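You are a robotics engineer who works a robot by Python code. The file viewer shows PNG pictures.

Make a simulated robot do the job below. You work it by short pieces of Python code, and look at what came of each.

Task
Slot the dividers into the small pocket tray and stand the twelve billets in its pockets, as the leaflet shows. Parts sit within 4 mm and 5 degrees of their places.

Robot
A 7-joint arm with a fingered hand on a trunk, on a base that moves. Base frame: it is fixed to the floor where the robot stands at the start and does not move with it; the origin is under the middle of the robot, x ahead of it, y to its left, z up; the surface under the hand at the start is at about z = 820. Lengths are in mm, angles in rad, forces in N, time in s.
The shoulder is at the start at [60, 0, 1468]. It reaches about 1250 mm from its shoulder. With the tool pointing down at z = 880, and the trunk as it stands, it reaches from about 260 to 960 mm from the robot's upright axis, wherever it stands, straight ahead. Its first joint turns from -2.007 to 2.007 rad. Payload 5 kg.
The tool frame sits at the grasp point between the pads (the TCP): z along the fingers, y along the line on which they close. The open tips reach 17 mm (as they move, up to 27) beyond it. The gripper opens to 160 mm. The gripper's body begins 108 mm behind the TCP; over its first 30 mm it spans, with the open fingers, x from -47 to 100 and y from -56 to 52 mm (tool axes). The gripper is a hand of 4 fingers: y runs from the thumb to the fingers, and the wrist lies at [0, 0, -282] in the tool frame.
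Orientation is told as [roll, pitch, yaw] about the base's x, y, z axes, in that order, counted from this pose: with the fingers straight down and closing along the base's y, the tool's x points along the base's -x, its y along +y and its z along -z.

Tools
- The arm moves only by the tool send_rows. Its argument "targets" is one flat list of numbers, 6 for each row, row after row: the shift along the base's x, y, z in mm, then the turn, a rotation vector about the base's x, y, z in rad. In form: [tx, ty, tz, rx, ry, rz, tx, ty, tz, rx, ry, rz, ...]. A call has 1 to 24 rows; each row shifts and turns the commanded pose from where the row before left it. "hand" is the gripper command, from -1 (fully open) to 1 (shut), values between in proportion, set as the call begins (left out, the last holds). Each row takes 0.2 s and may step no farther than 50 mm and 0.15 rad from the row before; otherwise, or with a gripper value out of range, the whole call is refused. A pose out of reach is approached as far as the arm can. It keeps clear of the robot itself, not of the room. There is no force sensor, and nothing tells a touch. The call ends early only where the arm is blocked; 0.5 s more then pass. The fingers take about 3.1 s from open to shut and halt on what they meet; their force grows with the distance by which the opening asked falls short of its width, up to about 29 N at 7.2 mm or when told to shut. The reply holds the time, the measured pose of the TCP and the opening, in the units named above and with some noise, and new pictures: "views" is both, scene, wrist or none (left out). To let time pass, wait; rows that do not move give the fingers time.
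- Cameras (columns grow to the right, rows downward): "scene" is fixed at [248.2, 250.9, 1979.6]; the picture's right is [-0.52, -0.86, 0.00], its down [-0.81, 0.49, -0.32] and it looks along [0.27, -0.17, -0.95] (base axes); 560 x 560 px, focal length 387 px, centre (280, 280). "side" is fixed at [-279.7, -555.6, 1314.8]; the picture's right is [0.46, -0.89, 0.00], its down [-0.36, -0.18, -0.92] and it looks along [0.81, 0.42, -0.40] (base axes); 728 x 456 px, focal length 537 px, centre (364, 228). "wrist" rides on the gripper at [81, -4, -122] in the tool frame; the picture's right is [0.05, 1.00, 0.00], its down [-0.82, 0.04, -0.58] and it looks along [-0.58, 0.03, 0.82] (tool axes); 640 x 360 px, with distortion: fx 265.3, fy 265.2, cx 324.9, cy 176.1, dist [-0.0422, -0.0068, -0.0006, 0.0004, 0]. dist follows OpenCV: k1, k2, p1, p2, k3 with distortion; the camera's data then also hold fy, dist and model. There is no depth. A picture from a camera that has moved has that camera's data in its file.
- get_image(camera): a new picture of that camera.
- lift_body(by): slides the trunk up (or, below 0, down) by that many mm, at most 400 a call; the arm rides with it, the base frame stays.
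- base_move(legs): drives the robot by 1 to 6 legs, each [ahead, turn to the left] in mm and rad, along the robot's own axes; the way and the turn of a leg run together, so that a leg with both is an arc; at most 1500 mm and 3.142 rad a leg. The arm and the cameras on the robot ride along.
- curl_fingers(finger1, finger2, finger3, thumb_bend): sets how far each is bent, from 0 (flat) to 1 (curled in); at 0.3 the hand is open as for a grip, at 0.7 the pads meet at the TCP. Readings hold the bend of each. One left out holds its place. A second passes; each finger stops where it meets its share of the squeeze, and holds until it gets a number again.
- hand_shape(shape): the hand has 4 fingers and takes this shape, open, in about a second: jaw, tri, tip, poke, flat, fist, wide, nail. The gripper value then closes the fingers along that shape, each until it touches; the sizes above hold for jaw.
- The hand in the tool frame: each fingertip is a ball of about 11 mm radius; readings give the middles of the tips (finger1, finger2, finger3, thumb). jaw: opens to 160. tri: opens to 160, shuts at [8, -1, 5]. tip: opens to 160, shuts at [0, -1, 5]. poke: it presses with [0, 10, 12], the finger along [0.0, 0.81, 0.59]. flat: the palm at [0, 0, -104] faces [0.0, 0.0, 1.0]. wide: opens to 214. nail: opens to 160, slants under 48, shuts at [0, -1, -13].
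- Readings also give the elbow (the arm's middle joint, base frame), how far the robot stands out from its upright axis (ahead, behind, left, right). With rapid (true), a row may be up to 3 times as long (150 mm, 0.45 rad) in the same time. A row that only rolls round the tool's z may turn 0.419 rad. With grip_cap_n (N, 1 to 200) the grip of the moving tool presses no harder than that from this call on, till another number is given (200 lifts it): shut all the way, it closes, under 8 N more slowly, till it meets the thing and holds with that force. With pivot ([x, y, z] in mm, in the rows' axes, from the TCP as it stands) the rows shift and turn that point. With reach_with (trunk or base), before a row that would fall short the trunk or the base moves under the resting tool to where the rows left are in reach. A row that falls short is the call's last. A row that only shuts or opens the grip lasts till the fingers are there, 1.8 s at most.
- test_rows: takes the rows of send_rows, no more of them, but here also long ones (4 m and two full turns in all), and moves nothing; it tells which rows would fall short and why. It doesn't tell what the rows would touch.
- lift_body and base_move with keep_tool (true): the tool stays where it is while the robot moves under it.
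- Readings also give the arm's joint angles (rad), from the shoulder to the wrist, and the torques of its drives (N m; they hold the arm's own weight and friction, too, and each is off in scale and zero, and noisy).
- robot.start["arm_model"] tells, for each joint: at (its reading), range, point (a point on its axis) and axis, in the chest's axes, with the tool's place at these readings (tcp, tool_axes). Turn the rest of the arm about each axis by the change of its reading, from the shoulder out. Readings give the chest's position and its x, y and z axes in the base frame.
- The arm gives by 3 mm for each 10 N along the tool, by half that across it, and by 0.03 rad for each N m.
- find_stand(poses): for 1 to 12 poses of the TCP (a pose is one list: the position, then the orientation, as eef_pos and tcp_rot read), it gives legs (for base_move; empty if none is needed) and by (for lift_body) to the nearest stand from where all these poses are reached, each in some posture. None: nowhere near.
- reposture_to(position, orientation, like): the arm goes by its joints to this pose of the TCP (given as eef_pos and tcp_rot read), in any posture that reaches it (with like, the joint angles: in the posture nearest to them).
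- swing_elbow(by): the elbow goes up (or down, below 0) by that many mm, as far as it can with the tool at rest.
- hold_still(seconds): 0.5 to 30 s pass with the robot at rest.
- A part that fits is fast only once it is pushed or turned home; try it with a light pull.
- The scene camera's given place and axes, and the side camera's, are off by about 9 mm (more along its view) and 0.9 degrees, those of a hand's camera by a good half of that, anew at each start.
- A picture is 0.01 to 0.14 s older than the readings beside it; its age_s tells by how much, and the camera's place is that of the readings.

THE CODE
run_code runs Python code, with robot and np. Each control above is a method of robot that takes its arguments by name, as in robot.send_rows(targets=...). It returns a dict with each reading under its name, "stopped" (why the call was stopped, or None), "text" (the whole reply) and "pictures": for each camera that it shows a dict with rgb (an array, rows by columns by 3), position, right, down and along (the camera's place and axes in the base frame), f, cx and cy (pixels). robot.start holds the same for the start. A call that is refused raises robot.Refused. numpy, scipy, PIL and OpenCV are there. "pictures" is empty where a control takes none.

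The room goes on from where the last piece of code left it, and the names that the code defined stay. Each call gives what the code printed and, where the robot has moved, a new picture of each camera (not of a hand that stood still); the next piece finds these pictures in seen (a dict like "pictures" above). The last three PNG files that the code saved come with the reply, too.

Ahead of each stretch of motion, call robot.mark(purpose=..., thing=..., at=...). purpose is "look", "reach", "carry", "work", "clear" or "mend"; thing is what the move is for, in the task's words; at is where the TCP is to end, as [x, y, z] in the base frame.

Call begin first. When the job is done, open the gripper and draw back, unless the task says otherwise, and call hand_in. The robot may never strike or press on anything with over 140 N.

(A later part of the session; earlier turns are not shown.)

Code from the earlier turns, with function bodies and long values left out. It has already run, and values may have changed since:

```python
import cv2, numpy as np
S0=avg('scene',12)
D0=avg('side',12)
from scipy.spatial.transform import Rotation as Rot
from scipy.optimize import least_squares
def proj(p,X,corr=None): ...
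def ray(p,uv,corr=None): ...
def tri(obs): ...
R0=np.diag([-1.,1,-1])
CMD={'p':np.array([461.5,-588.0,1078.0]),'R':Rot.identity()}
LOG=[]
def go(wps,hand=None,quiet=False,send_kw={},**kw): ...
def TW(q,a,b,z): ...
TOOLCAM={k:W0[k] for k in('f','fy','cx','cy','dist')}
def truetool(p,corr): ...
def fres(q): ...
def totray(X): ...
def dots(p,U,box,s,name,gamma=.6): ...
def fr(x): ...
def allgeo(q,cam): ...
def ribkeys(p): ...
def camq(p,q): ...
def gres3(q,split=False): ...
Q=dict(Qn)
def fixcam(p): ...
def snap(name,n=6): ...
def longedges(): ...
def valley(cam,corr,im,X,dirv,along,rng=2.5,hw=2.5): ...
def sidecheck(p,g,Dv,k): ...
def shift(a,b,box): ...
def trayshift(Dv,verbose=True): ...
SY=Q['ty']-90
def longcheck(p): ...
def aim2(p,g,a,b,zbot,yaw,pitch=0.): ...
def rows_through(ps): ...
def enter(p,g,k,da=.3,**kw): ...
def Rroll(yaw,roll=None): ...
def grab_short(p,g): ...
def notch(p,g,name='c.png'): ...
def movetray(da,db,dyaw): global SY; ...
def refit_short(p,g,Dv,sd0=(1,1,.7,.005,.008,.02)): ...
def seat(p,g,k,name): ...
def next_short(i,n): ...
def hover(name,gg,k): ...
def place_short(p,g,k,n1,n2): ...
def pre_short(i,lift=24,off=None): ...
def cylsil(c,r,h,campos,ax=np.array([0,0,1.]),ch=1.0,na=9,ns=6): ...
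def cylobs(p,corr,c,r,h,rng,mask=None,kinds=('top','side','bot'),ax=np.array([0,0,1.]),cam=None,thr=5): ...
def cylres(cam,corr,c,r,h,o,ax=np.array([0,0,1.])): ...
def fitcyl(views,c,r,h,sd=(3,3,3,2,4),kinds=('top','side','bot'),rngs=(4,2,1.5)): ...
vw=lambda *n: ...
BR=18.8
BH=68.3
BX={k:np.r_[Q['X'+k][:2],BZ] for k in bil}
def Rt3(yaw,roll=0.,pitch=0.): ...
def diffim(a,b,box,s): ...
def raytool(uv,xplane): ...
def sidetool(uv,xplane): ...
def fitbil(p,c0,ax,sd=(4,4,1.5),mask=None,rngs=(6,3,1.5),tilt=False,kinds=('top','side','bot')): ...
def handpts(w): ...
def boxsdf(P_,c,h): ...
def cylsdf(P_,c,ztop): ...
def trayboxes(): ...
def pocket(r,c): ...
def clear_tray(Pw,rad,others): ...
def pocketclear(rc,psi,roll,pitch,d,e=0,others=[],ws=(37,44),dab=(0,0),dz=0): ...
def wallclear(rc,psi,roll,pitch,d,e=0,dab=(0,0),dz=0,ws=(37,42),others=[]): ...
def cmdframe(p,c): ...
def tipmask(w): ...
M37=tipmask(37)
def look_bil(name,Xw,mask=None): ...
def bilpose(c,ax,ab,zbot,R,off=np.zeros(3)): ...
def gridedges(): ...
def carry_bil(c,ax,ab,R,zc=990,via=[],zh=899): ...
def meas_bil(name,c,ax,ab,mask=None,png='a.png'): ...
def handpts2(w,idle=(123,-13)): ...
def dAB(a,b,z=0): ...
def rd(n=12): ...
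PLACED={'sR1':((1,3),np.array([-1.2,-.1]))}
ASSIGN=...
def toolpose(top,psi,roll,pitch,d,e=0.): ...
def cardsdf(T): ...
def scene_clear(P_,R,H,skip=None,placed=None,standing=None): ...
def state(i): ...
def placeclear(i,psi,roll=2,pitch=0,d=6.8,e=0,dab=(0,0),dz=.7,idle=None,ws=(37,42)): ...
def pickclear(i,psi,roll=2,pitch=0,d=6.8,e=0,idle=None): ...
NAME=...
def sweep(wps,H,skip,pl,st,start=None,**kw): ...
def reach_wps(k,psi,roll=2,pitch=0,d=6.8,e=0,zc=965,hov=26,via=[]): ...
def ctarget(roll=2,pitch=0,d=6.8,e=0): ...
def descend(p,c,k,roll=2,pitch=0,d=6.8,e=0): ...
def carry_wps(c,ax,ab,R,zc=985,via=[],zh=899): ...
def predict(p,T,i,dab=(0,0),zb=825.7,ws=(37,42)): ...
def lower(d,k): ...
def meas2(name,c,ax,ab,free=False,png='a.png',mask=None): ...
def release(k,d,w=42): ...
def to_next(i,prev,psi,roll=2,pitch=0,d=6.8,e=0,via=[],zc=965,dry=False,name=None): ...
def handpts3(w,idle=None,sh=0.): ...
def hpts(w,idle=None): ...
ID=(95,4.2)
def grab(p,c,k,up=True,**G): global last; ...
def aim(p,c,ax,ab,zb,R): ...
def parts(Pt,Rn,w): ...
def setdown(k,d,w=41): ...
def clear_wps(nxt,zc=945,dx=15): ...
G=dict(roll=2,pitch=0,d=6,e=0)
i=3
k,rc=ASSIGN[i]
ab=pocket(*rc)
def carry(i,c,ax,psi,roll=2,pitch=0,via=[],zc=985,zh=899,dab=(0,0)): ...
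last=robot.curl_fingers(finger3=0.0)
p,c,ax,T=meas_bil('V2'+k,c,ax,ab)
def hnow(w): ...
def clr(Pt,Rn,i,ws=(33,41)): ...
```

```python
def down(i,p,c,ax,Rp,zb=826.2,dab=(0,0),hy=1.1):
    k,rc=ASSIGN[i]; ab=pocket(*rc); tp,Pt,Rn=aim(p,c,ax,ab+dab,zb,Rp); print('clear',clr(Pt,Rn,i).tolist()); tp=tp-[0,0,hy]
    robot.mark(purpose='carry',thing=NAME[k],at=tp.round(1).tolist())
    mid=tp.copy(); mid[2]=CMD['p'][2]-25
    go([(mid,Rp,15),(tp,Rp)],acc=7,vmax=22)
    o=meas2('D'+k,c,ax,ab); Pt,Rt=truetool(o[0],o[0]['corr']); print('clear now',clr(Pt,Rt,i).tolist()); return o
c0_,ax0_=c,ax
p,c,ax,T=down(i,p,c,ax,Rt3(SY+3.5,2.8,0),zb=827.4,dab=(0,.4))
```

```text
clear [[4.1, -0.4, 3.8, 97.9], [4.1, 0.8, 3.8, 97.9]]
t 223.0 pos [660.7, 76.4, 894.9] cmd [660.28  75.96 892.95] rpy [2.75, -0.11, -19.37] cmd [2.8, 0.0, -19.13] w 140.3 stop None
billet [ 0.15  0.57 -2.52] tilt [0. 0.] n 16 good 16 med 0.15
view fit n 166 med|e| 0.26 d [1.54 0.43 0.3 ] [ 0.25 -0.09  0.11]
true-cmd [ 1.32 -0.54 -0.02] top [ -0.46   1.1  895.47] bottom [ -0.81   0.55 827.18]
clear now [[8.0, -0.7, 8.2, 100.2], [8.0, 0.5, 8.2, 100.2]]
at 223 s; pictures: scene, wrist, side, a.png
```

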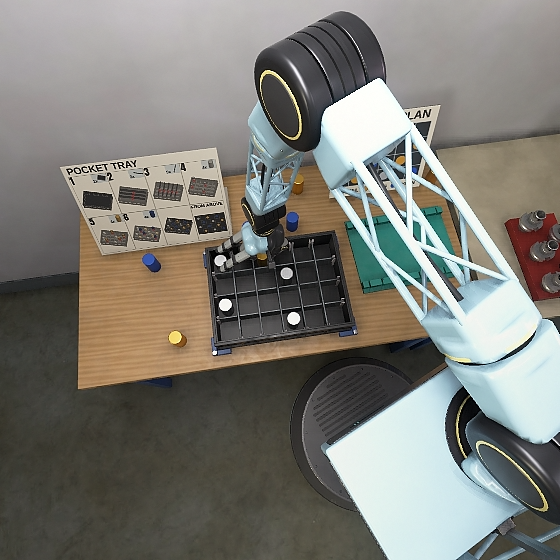

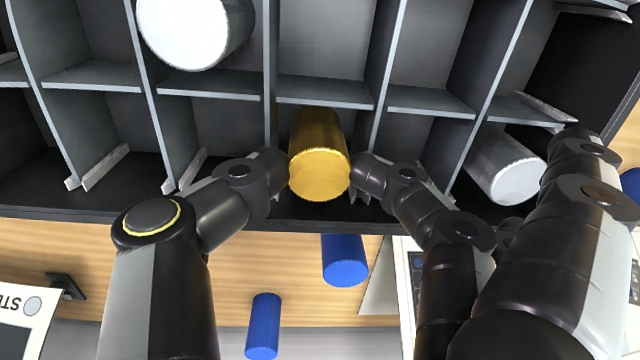

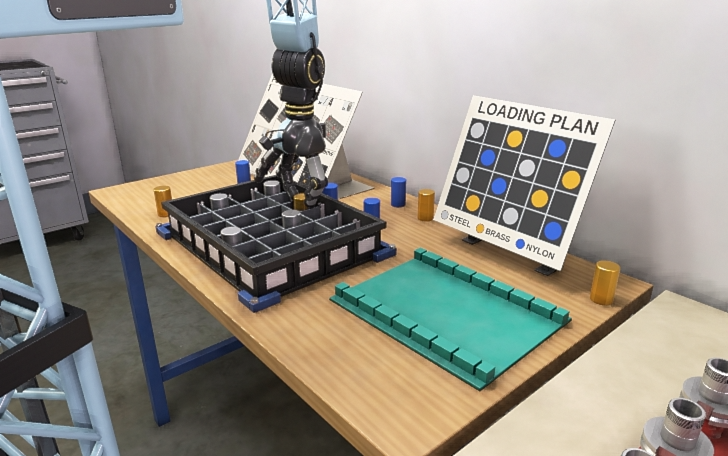

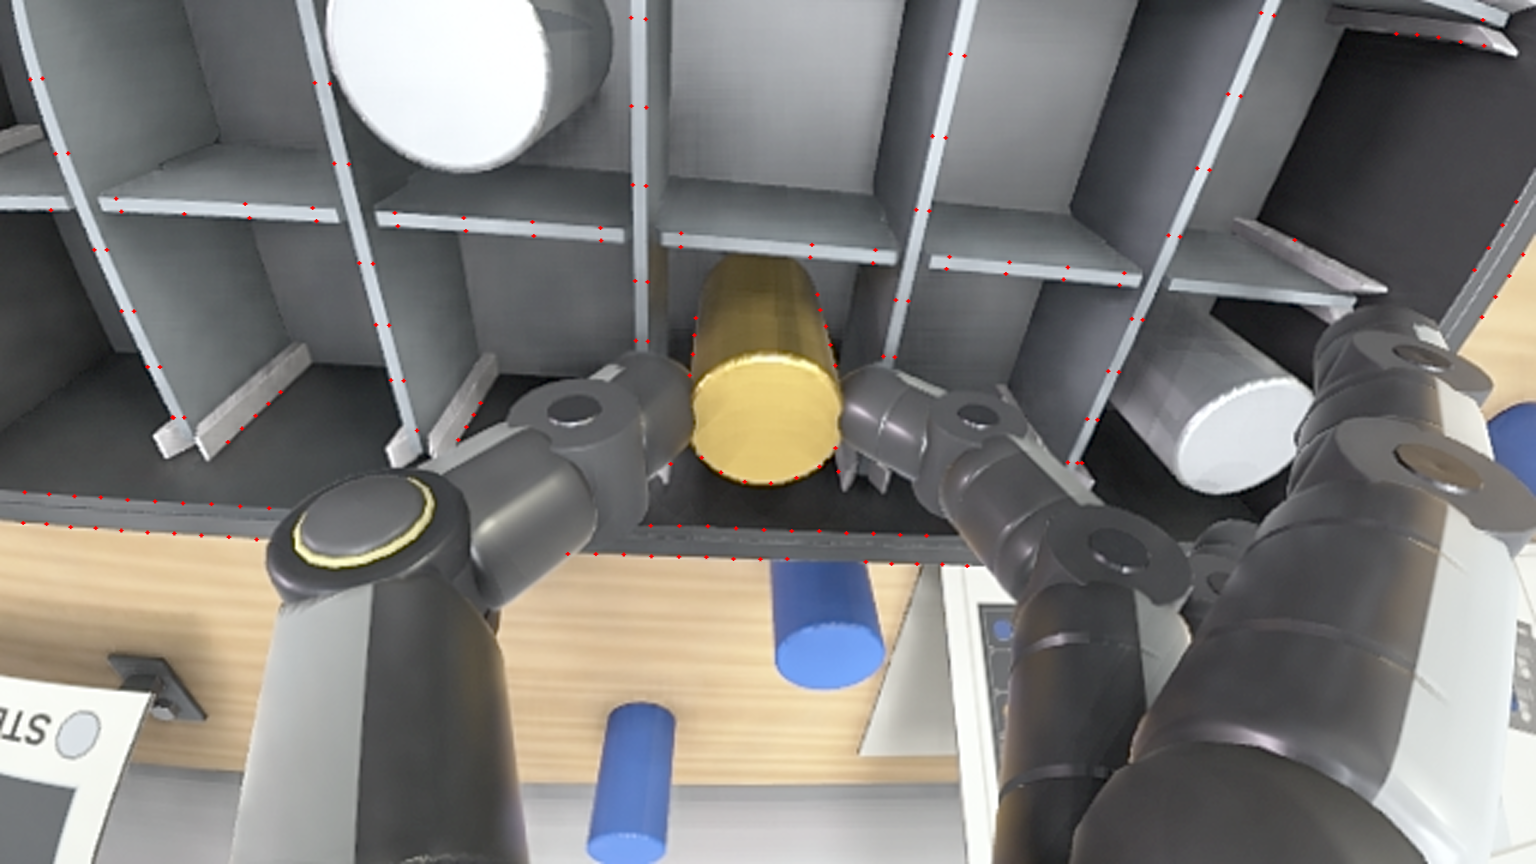

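```python
def finish(i,c0,ax0,d,w=42):
    k,rc=ASSIGN[i]; ab=pocket(*rc); setdown(k,np.array(d,float),w)
    p,c,ax,T=meas2('R'+k,c0+[0,0,1],ax0,ab,free=True,png='b.png'); PLACED[k]=(rc,T[0][:2].copy()); return np.linalg.norm(T[0][:2])<2.2 and abs(T[0][2]-893.3)<1.6
ok=finish(i,c0_,ax0_,dAB(.4,0,-.9))
if ok:
    i=4;k,rc=ASSIGN[i]; ab=pocket(*rc)
    for psi in(-10,-5,0,5,10): print(psi,placeclear(i,psi,2,0,6,0,ws=(33,41)).round(1))
    out=to_next(i,'bL1',2,zc=955,**G)
    if out and np.linalg.norm(out[1][:2])<6: p,c,ax=grab(*out,k,**G)
```

```text
t 223.7 pos [661.0, 76.7, 894.6] cmd [660.43  76.32 892.05] rpy [2.52, -0.11, -19.31] cmd [2.8, 0.0, -19.13] w 36.5 stop None
tip [[30.0, 123.5, -14.7], [0.1, 29.1, 6.1], [-30.0, 118.6, -9.0], [0.1, -27.6, 3.1]] [0.02, 0.6, 0.06, 0.61]
billet [ 0.3   1.77 -1.01] tilt [ 0. -0.] n 16 good 15 med 0.07
view fit n 165 med|e| 0.26 d [1.5  2.09 0.79] [ 0.31 -0.09  0.09]
on floor [  1.21   1.28 893.33]
true-cmd [ 1.43 -0.63  0.6 ] top [  1.17   1.01 893.74] bottom [  1.11   0.63 825.44]
-10 [  6.3  -0.2  28.2 261.1]
-5 [  8.7  -0.2  34.4 270.8]
0 [ 10.9  -0.2  40.1 280.8]
5 [  8.7  -0.2  44.4 291. ]
10 [  6.9  -0.2  48.7 301.4]
pick [ 42.5  65.7  84.7 286.7] [ 42.5  65.7  84.7 281.6] sweep (array([ 37.68,  50.9 ,  15.  , 136.93]), 12) every row is in reach
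fingertips at the last pose, as now bent (base frame): [[588.0, 536.0, 933.0], [583.0, 438.0, 909.0], [642.0, 509.0, 927.0], [563.0, 384.0, 909.0]]
t 228.1 pos [572.5, 410.8, 913.1] cmd [572.68 410.13 914.18] rpy [2.18, -0.06, -20.4] cmd [2.0, 0.0, -20.63] w 49.4 stop None
[[30.0, 125.0, -14.4], [-0.1, 35.9, 6.1], [-29.7, 118.9, -9.8], [0.8, -36.0, 3.6]] [0.01, 0.57, 0.05, 0.58]
model [-1.29  0.83 23.54]
billet [ 0.66  1.15 24.44] tilt [0. 0.] n 29 good 26 med 0.28
26 2.1698357995885673
t 229.1 pos [571.7, 411.7, 886.8] cmd [572.49 411.51 888.77] rpy [2.18, -0.06, -20.4] cmd [2.0, 0.0, -20.63] w 49.4 stop None
billet [-0.1   1.38 -0.61] tilt [0. 0.] n 29 good 28 med 0.15
target [-0.    0.81 -1.  ]
t 231.4 pos [571.9, 411.2, 886.4] cmd [572.49 411.51 888.77] rpy [2.23, -0.06, -20.4] cmd [2.0, 0.0, -20.63] w 32.7 stop None
[0.08, 0.62, 0.03, 0.62] [[29.9, 115.4, -6.9], [0.0, 27.0, 6.3], [-30.1, 123.0, -12.4], [-0.3, -27.2, 3.1]]
billet [-0.62  1.55 -0.86] tilt [0.8  0.58] n 26 good 25 med 0.14
at 232 s; pictures: scene, wrist, side, b.png, a.png
```

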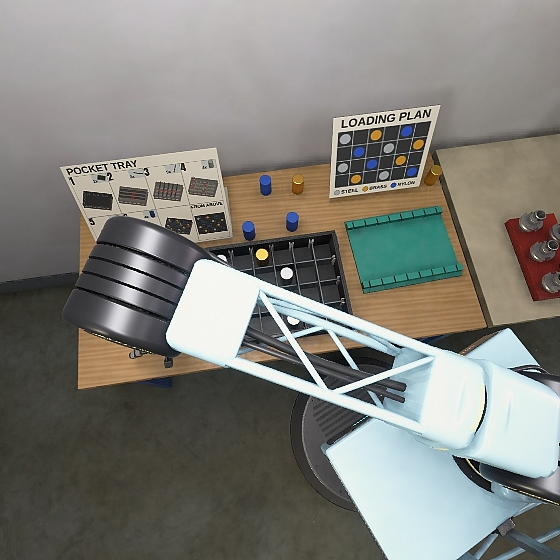

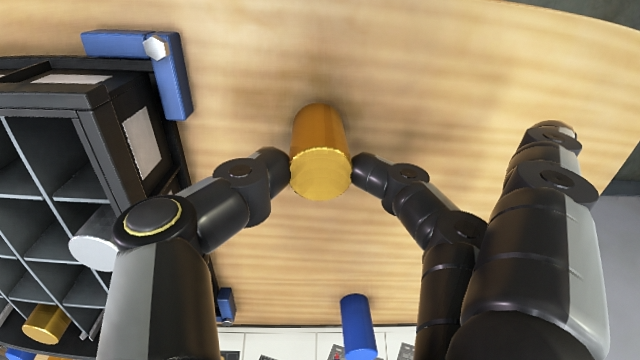

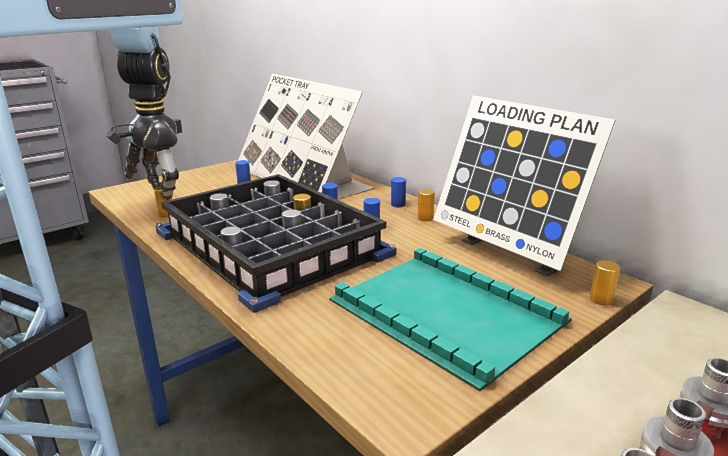

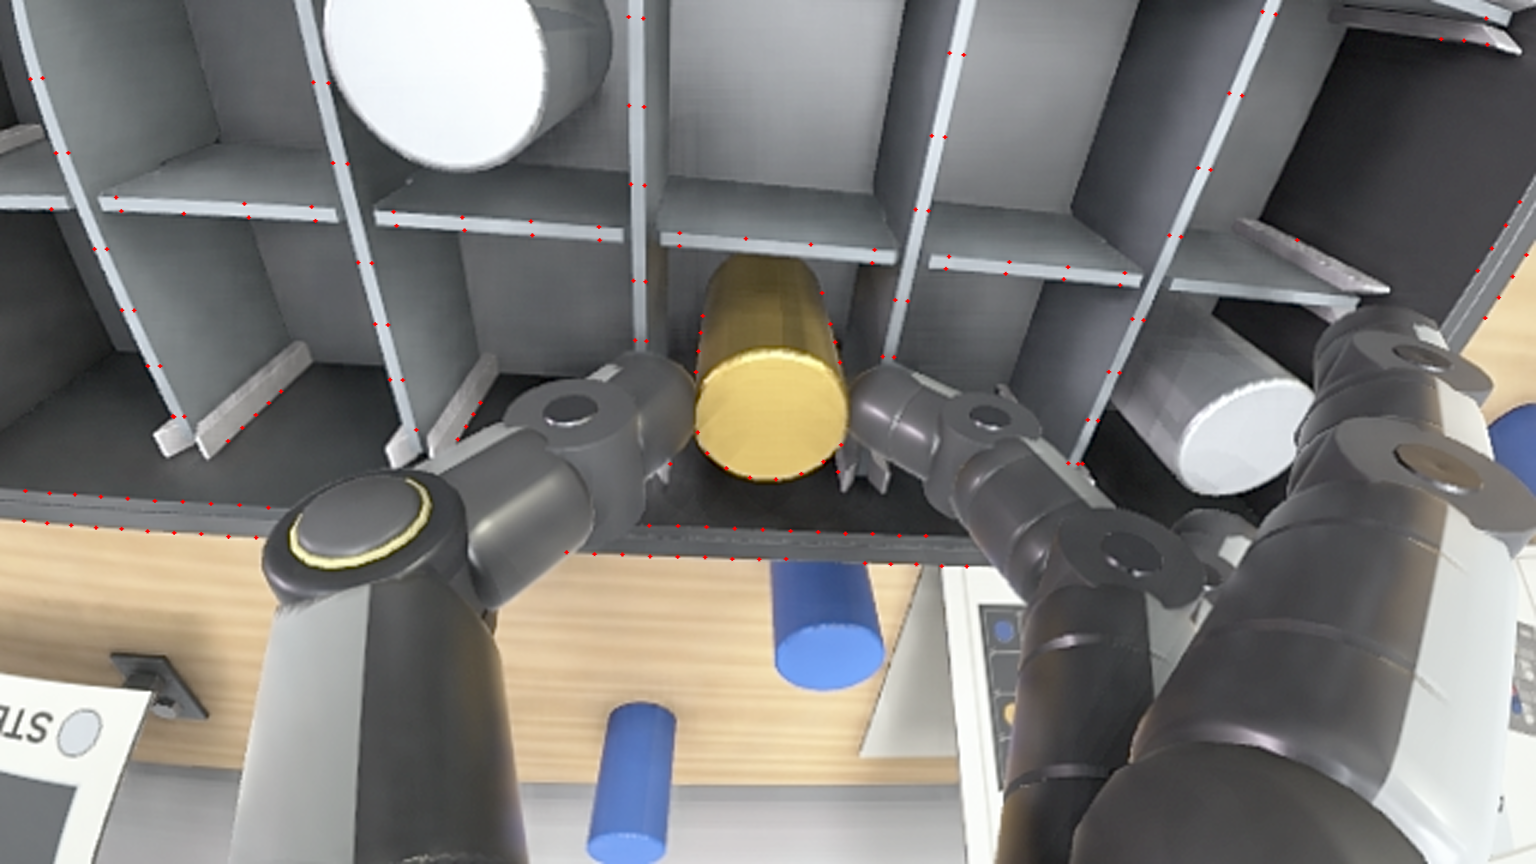

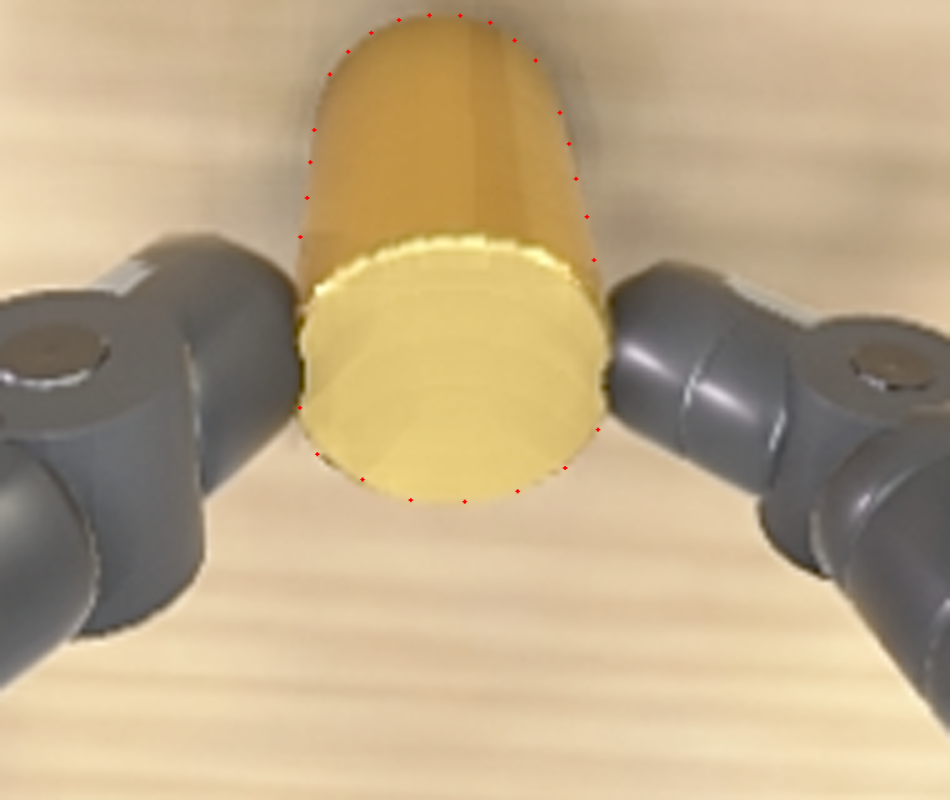

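```python
def handmask(p):
    m=M37.copy(); cv2.fillPoly(m,[np.array([(440,360),(455,260),(480,160),(480,100),(605,100),(640,200),(640,360)])],1); cv2.rectangle(m,(283,80),(357,207),1,-1); return m
def check_placed(p,keys=None,m=None,png=None):
    m=handmask(p) if m is None else m; U=[]
    for k_,(rc_,off) in PLACED.items():
        if keys and k_ not in keys: continue
        X=TW(Q,*(pocket(*rc_)+off),Q['zf']+BH); u=proj(p,[X],p['corr'])[0]
        if not(15<u[0]<625 and 15<u[1]<345) or m[int(u[1]),int(u[0])]: continue
        x=X[:2].copy()
        for rng in(4,2,1.5):
            o=cylobs(p,p['corr'],np.r_[x,X[2]],BR,15,rng,m,('top','side'))
            if len(o)<7: break
            s=least_squares(lambda x:np.r_[cylres(p,p['corr'],np.r_[x,X[2]],BR,15,o)/.4,(x-X[:2])/3],x,loss='cauchy',f_scale=1.5); x=s.x
        else:
            U+=[z[1] for z in o]; print(k_,rc_,'was',off.round(1),'now',(totray(np.r_[x,0])[0,:2]-pocket(*rc_)).round(1),'n',len(o),'med',(np.median(abs(s.fun[:-2]))*.4).round(2))
    if png and U: dots(p,np.array(U),(0,0,640,360),2.4,png)
p,c,ax,T=carry(i,c,ax,0)
check_placed(p)
```

```text
(array([ 50.58,  73.71,  79.45, 288.46]), 10)
t 235.3 pos [492.8, 211.5, 967.2] cmd [493.09 212.26 967.88] rpy [1.78, 0.23, -22.63] cmd [2.0, 0.0, -22.63] w 131.1 stop None
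fingers [[29.9, 115.4, -6.9], [0.0, 27.0, 6.3], [-30.3, 124.2, -14.2], [-0.3, -27.2, 3.1]] [0.08, 0.62, 0.02, 0.62]
billet [ 1.41  1.12 -2.92] tilt [-0.19 -1.11] n 25 good 23 med 0.22
view fit n 504 med|e| 0.21 d [1.81 1.85 1.44] [ 0.16 -0.01  0.11]
true-cmd [ 1.94 -1.33 -1.19] top [ -1.4    0.25 969.64] bottom [ -2.3    0.65 901.35]
sR2 (3, 3) was [ 0.5 -0.1] now [0.7 0.3] n 17 med 0.18
sB (0, 0) was [ 0.5 -0.6] now [ 0.8 -0.5] n 20 med 0.15
bL1 (0, 2) was [1.2 1. ] now [1.4 1.2] n 19 med 0.14
at 235 s; pictures: scene, wrist, side, a.png
```

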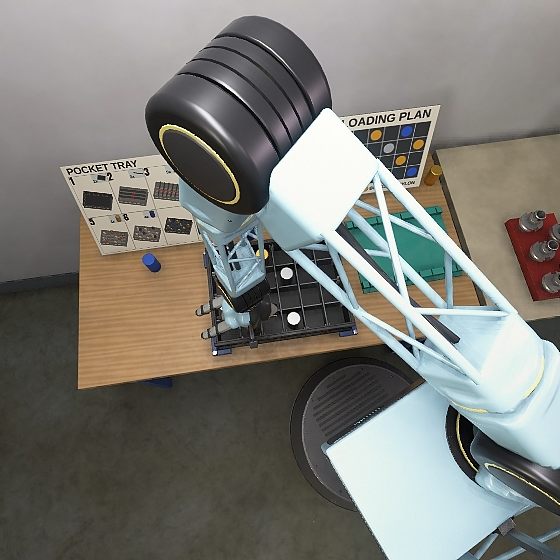

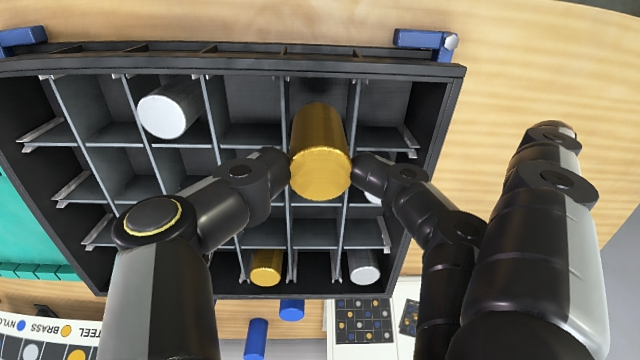

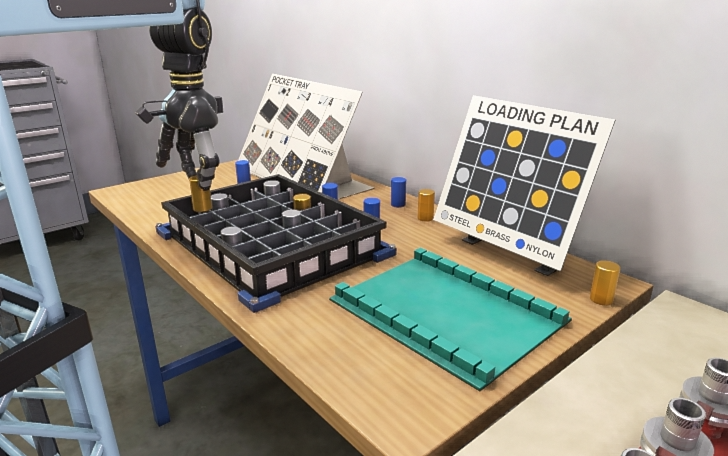

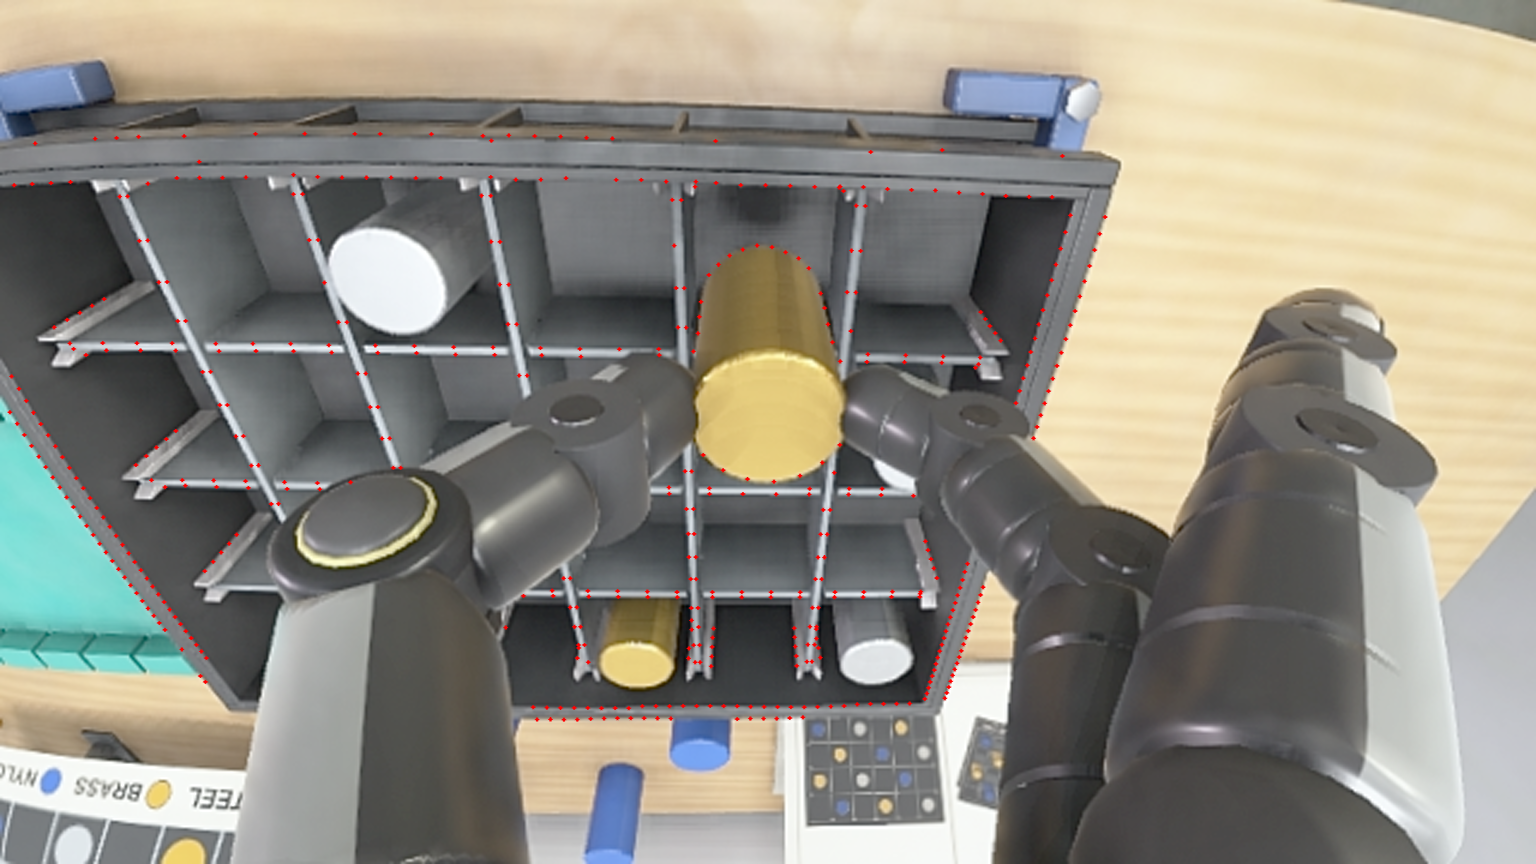

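```python
def refit(p,c,ax,z):
    o=ray(TOOLCAM,[[0,0]],Q['cW'])[0]; o=np.ravel(o); c1=o+(c-o)*(z-o[2])/(c[2]-o[2])
    c1,ax1,n=fitbil(p,c1,ax,mask=M37,sd=(2,2,.05),tilt=True,rngs=(3,2,1.5)); return c1,ax1
c,ax=refit(p,c,ax,-1.6); best=None
for psi in(-6,-3,0,3):
    Rp=Rt3(SY+psi,2.7,0); tp,Pt,Rn=aim(p,c,ax,ab+[0,-.4],826.6,Rp); cl=clr(Pt,Rn,i); print(psi,cl.tolist(),(totray([Pt+Rn@c,Pt+Rn@(c-ax*BH)])-np.r_[ab,0]).round(1).tolist())
    if psi==0: best=cl[:,0].min()
c0_,ax0_=c,ax
if best>2.5: p,c,ax,T=down(i,p,c,ax,Rt3(SY,2.7,0),zb=826.8,dab=(0,-.4))
```

```text
billet [ 0.13  1.41 -1.6 ] tilt [0.33 0.79] n 26 good 24 med 0.27
-6 [[3.7, -0.3, 33.2, 268.9], [3.7, 0.9, 33.2, 268.9]] [[0.3, 0.0, 894.9], [-0.1, -0.6, 826.6]]
-3 [[2.9, -0.3, 37.2, 274.8], [2.9, 0.9, 37.2, 274.8]] [[0.3, -0.0, 894.9], [-0.1, -0.6, 826.6]]
0 [[2.0, -0.3, 40.5, 280.8], [2.0, 0.9, 40.1, 280.8]] [[0.3, -0.0, 894.9], [-0.1, -0.6, 826.6]]
3 [[0.9, -0.3, 42.9, 286.9], [0.9, 0.9, 42.6, 286.9]] [[0.3, -0.0, 894.9], [-0.1, -0.6, 826.6]]
at 235 s; pictures: none, as the robot has not moved
```

```python
p,c,ax,T=down(i,p,c,ax,Rt3(SY-7,2.7,0),zb=826.8,dab=(0,-.4))
```

```text
clear [[4.0, -0.1, 32.1, 267.0], [4.0, 1.1, 32.1, 267.0]]
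t 236.9 pos [493.1, 214.4, 893.3] cmd [492.06 214.16 893.52] rpy [2.46, -0.06, -29.51] cmd [2.7, 0.0, -29.63] w 131.1 stop None
billet [ 0.13  1.37 -1.65] tilt [0. 0.] n 17 good 15 med 0.18
view fit n 311 med|e| 0.23 d [0.66 1.81 0.37] [ 0.11 -0.06  0.01]
true-cmd [ 1.55 -1.88  0.11] top [ -0.43  -0.14 895.34] bottom [ -0.85  -0.8  827.05]
clear now [[3.6, 0.1, 32.0, 267.5], [3.6, 1.3, 32.0, 267.5]]
at 237 s; pictures: scene, wrist, side, a.png
```

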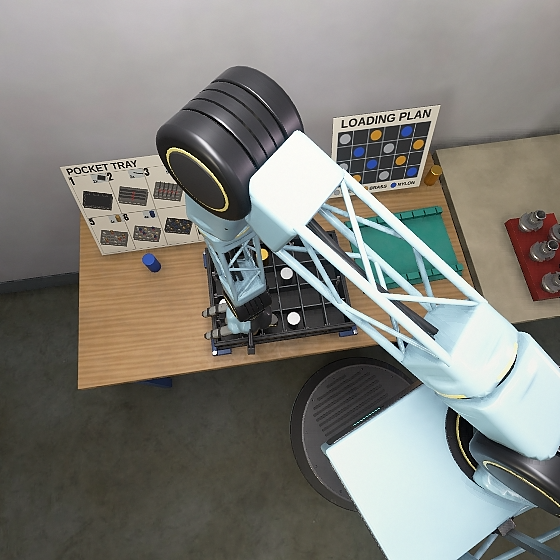

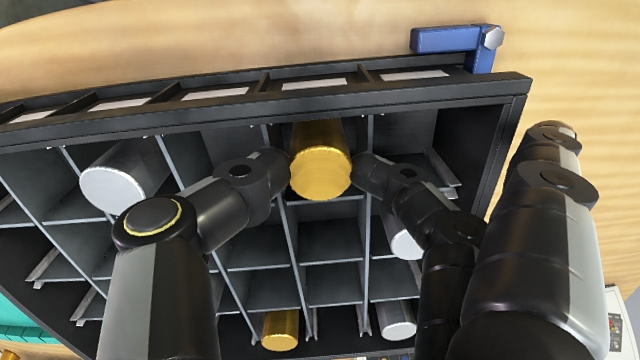

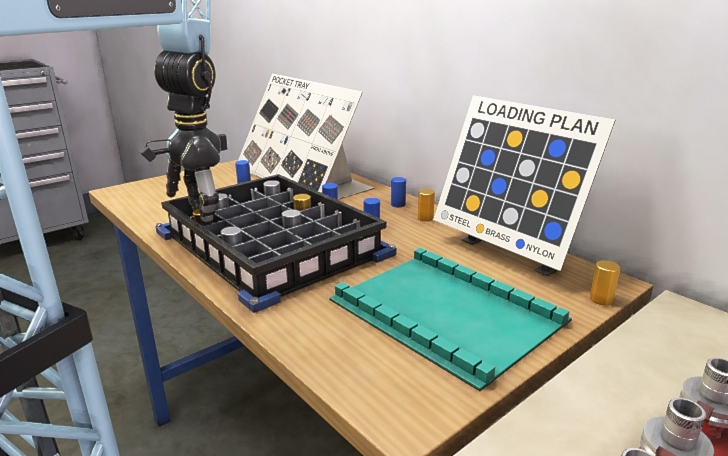

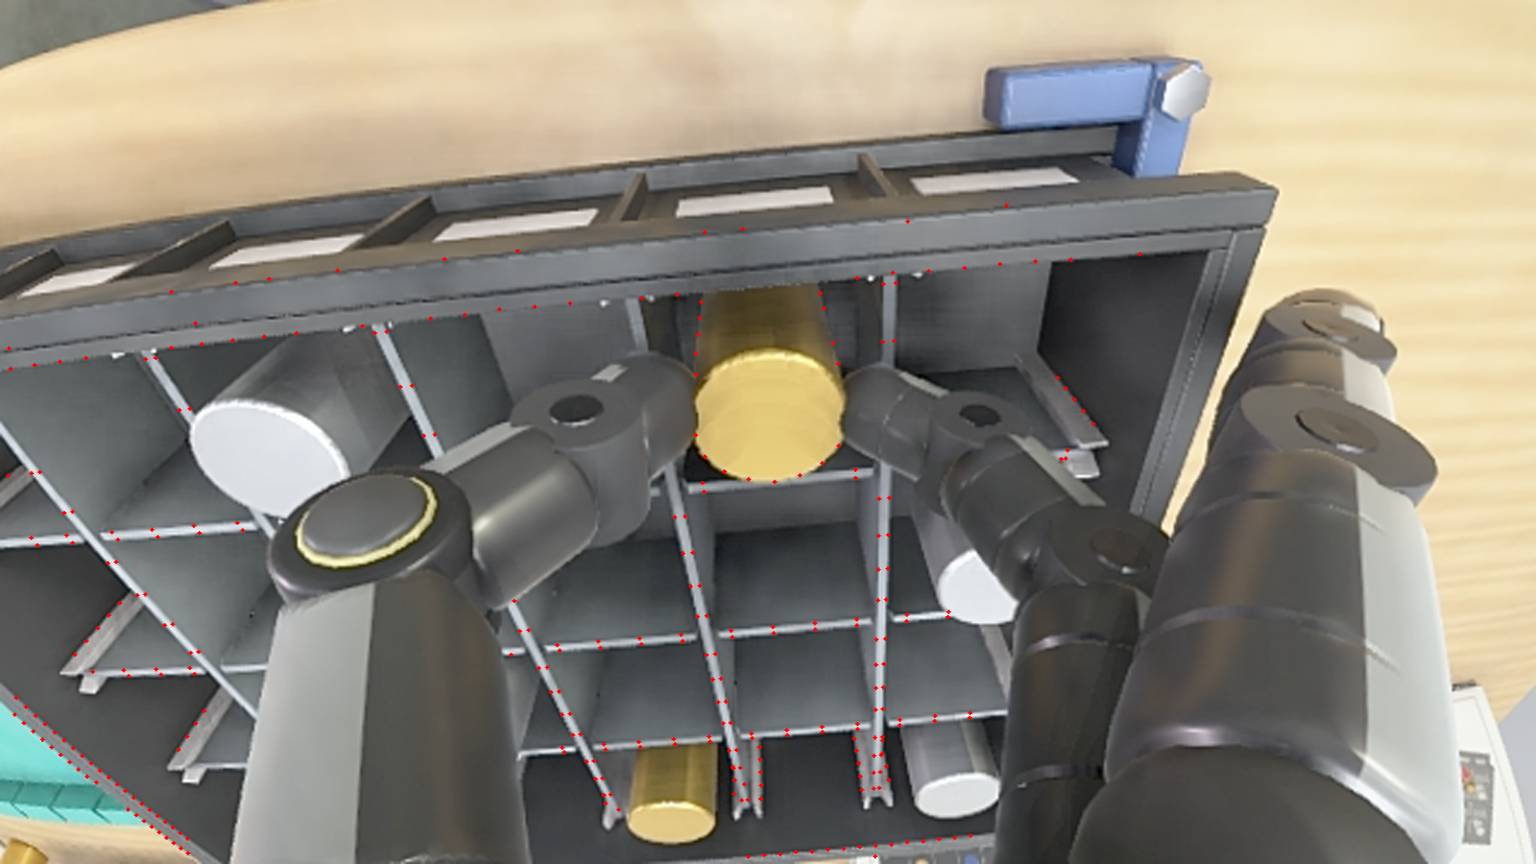

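```python
ok=finish(i,c0_,ax0_,dAB(.3,0,-.5)); print(ok)
i=5;k,rc=ASSIGN[i]; ab=pocket(*rc)
def liftclear(i,psi,roll=2,pitch=0,d=6,e=0,idle=ID):
    k,rc=ASSIGN[i]; pl,st=state(i); P_,R=toolpose(BX[k],psi,roll,pitch,d,e)
    return np.min([scene_clear(P_+[0,0,z],R,hpts(w,id_),k,pl,st) for z in(0,25,50,75,100) for w,id_ in((50,None),(33,idle))],0)
for psi in range(-20,100,10): print(psi,liftclear(i,psi).round(0),placeclear(i,psi,2,0,6,0,ws=(33,42),idle=ID).round(1))
```

```text
t 238.9 pos [493.0, 211.5, 893.1] cmd [492.18 214.44 893.02] rpy [2.46, -0.06, -29.51] cmd [2.7, 0.0, -29.63] w 40.7 stop None
tip [[29.8, 120.2, -9.5], [0.7, 31.7, 6.8], [-29.2, 125.1, -15.2], [0.2, -33.4, 4.3]] [0.05, 0.6, 0.01, 0.6]
billet [ 0.83  0.15 -0.92] tilt [0. 0.] n 17 good 17 med 0.11
view fit n 318 med|e| 0.26 d [0.07 1.88 0.54] [0.18 0.09 0.17]
on floor [ -1.13  -0.57 893.33]
true-cmd [ 1.75 -1.85 -0.26] top [ -1.12  -0.81 893.69] bottom [ -0.9   -1.02 825.39]
True
-20 [152. 173. -13.  10.] [ 38.6  -0.2 -11.7 206.8]
-10 [150. 170.  -3.   7.] [ 37.2  -0.2   3.3 217.5]
0 [150. 170.  -9.   6.] [ 36.5  -0.2  18.7 232.2]
10 [139. 153. -13.   8.] [ 37.2  -0.2   3.3 250. ]
20 [120. 134. -12.  15.] [ 25.4  -0.2 -11.7 265.3]
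30 [103. 119.   5.  20.] [ 10.9  -0.4 -12.  276.2]
40 [ 89. 104.  21.  21.] [  3.8  -0.4 -11.9 268.7]
50 [77. 92.  6. 17.] [  0.8  -0.4  -3.3 263.2]
60 [70. 86.  5.  3.] [ -4.3  -0.4 -12.  259.7]
70 [65. 81.  8. -8.] [ -6.6  -0.4 -12.  258.7]
80 [ 65.  80.   5. -12.] [ -5.8  -0.2  -4.7 260. ]
90 [ 68.  85.   5. -12.] [ -2.   -0.2  10.5 263.6]
at 239 s; pictures: scene, wrist, side, b.png
```

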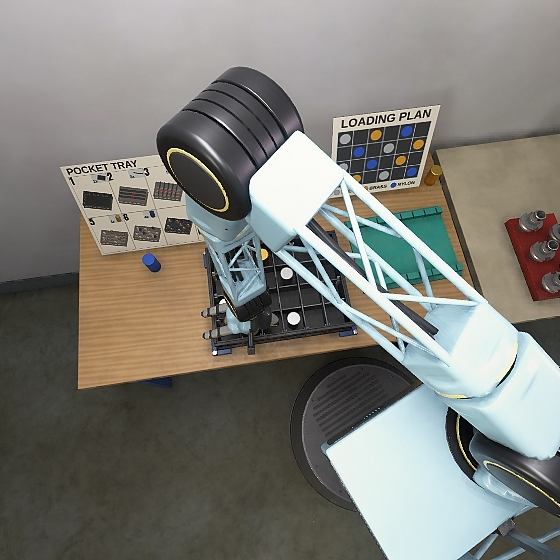

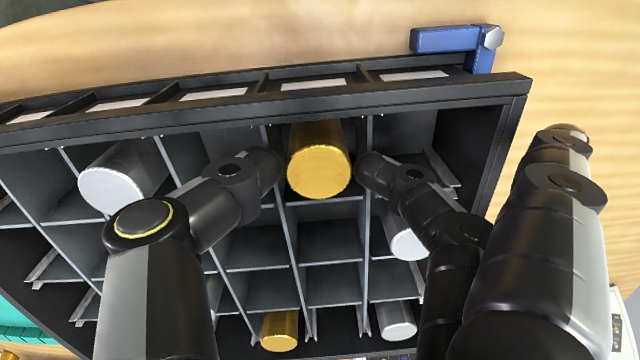

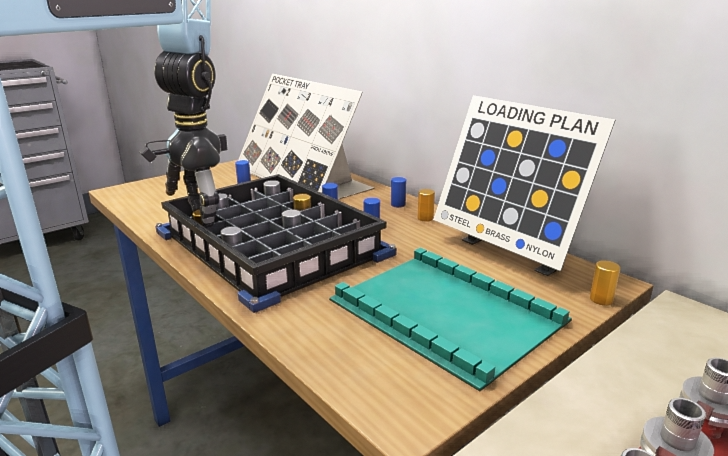

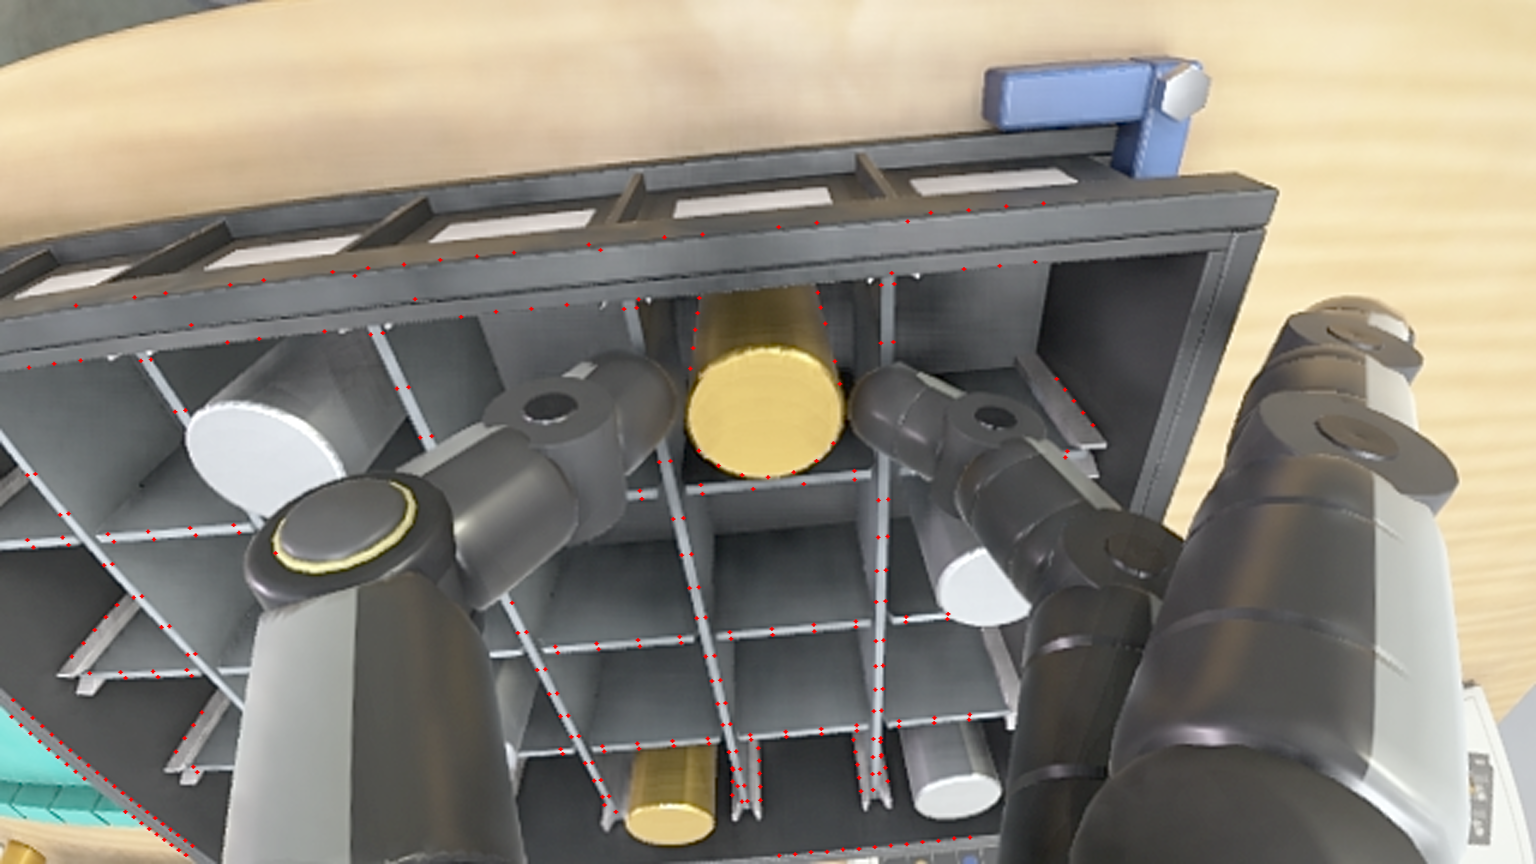

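```python
print('plan card corner',totray(tri([(S0,[[333,117.5]],Q['cS']),(D0,[[473,95.5]],Q['cD'])])).round(0))
out=to_next(i,'bL2',38,zc=955,via=[(TW(Q,-70,210,955),Rt3(SY+30,2),90)],**G)
if out and np.linalg.norm(out[1][:2])<6: p,c,ax=grab(*out,k,up=False,**G); print('elbow',totray(last['elbow']).round(0))
```

```text
plan card corner [[-209.  379. 1117.]]
pick [ 91.3 106.5  24.7  20.4] [ 91.3 106.5  18.5  20.4] sweep (array([37.55, 51.55, 15.  , 20.99]), 15) every row is in reach
fingertips at the last pose, as now bent (base frame): [[770.0, -50.0, 928.0], [822.0, -128.0, 909.0], [827.0, -30.0, 933.0], [839.0, -190.0, 908.0]]
t 243.9 pos [831.5, -157.6, 912.2] cmd [ 830.72 -157.23  914.18] rpy [1.95, 0.11, 15.41] cmd [2.0, 0.0, 15.37] w 48.7 stop None
[[29.8, 120.2, -9.5], [-0.1, 33.8, 6.1], [-29.2, 125.1, -15.2], [-0.1, -38.6, 5.0]] [0.05, 0.58, 0.01, 0.58]
model [-0.13  1.29 24.04]
billet [ 1.24  0.53 22.96] tilt [0. 0.] n 29 good 28 med 0.2
28 1.908523181118252
t 245.0 pos [829.6, -159.5, 888.9] cmd [ 829.38 -157.02  890.23] rpy [2.18, 0.17, 15.36] cmd [2.0, 0.0, 15.37] w 48.7 stop None
billet [-0.34  0.92 -0.23] tilt [ 0. -0.] n 30 good 28 med 0.18
target [-0.    0.81 -1.  ]
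t 247.3 pos [830.1, -159.0, 888.7] cmd [ 829.38 -157.02  890.23] rpy [2.18, 0.17, 15.36] cmd [2.0, 0.0, 15.37] w 32.0 stop None
[0.22, 0.62, 0.17, 0.63] [[29.9, 99.7, 3.2], [-0.6, 26.1, 5.6], [-30.3, 105.1, 0.2], [-0.7, -26.4, 3.7]]
billet [-0.42  1.12 -0.65] tilt [0.25 0.38] n 25 good 23 med 0.19
elbow [[-227.   71. 1526.]]
at 247 s; pictures: scene, wrist, side, a.png
```

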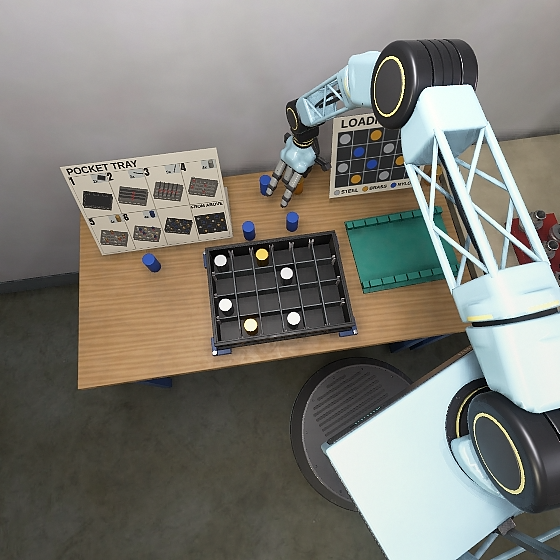

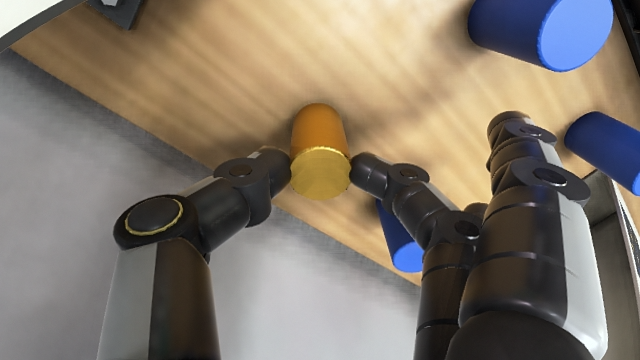

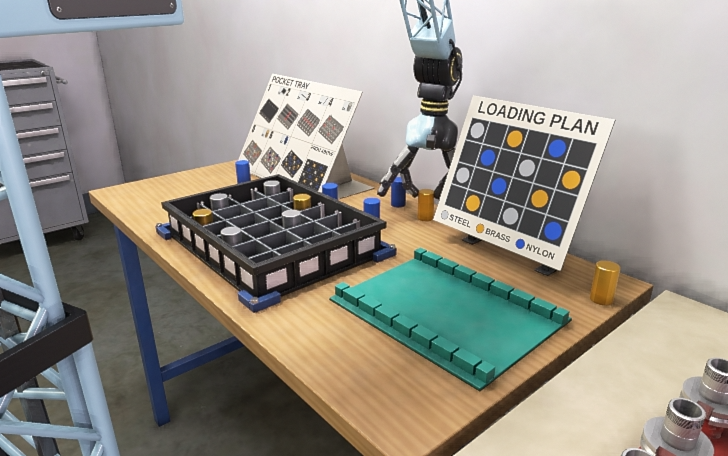

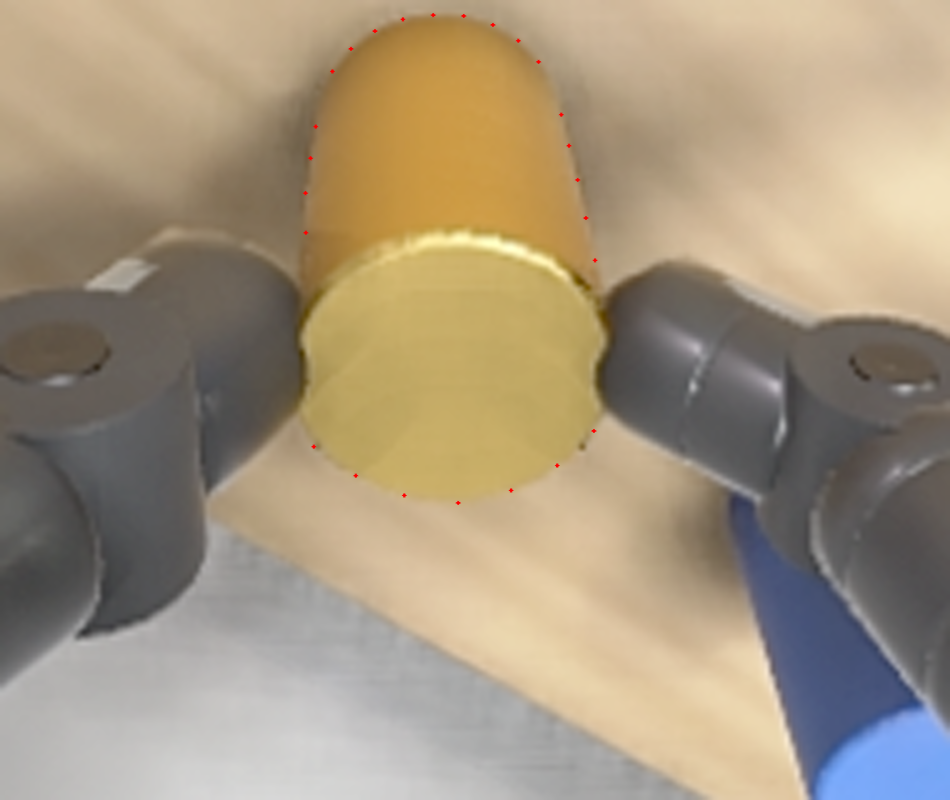

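```python
cg=c.copy()
p,c,ax,T=carry(i,c,ax,0,via=[(TW(Q,-100,200,985),Rt3(SY+33,2),70)])
check_placed(p)
```

```text
(array([71.02, 74.87, 26.56, 20.11]), 14)
t 251.0 pos [484.1, 10.8, 968.6] cmd [484.25  12.44 968.1 ] rpy [2.01, 0.23, -22.63] cmd [2.0, 0.0, -22.63] w 31.7 stop None
tip [[29.9, 99.7, 3.2], [-0.6, 26.1, 5.6], [-29.9, 99.3, 2.5], [-0.7, -26.4, 3.7]] [0.22, 0.62, 0.23, 0.63]
billet [-0.64  1.6  -0.46] tilt [0.71 0.35] n 27 good 27 med 0.12
view fit n 351 med|e| 0.18 d [1.88 1.84 1.35] [ 0.18 -0.11  0.04]
true-cmd [ 1.31 -0.93 -0.08] top [ -0.95   1.52 968.53] bottom [ -2.23   0.13 900.25]
sR2 (3, 3) was [ 0.5 -0.1] now [ 0.5 -0.1] n 14 med 0.41
bL2 (3, 1) was [-1.1 -0.8] now [-1.5 -0.6] n 18 med 0.17
at 251 s; pictures: scene, wrist, side, a.png
```

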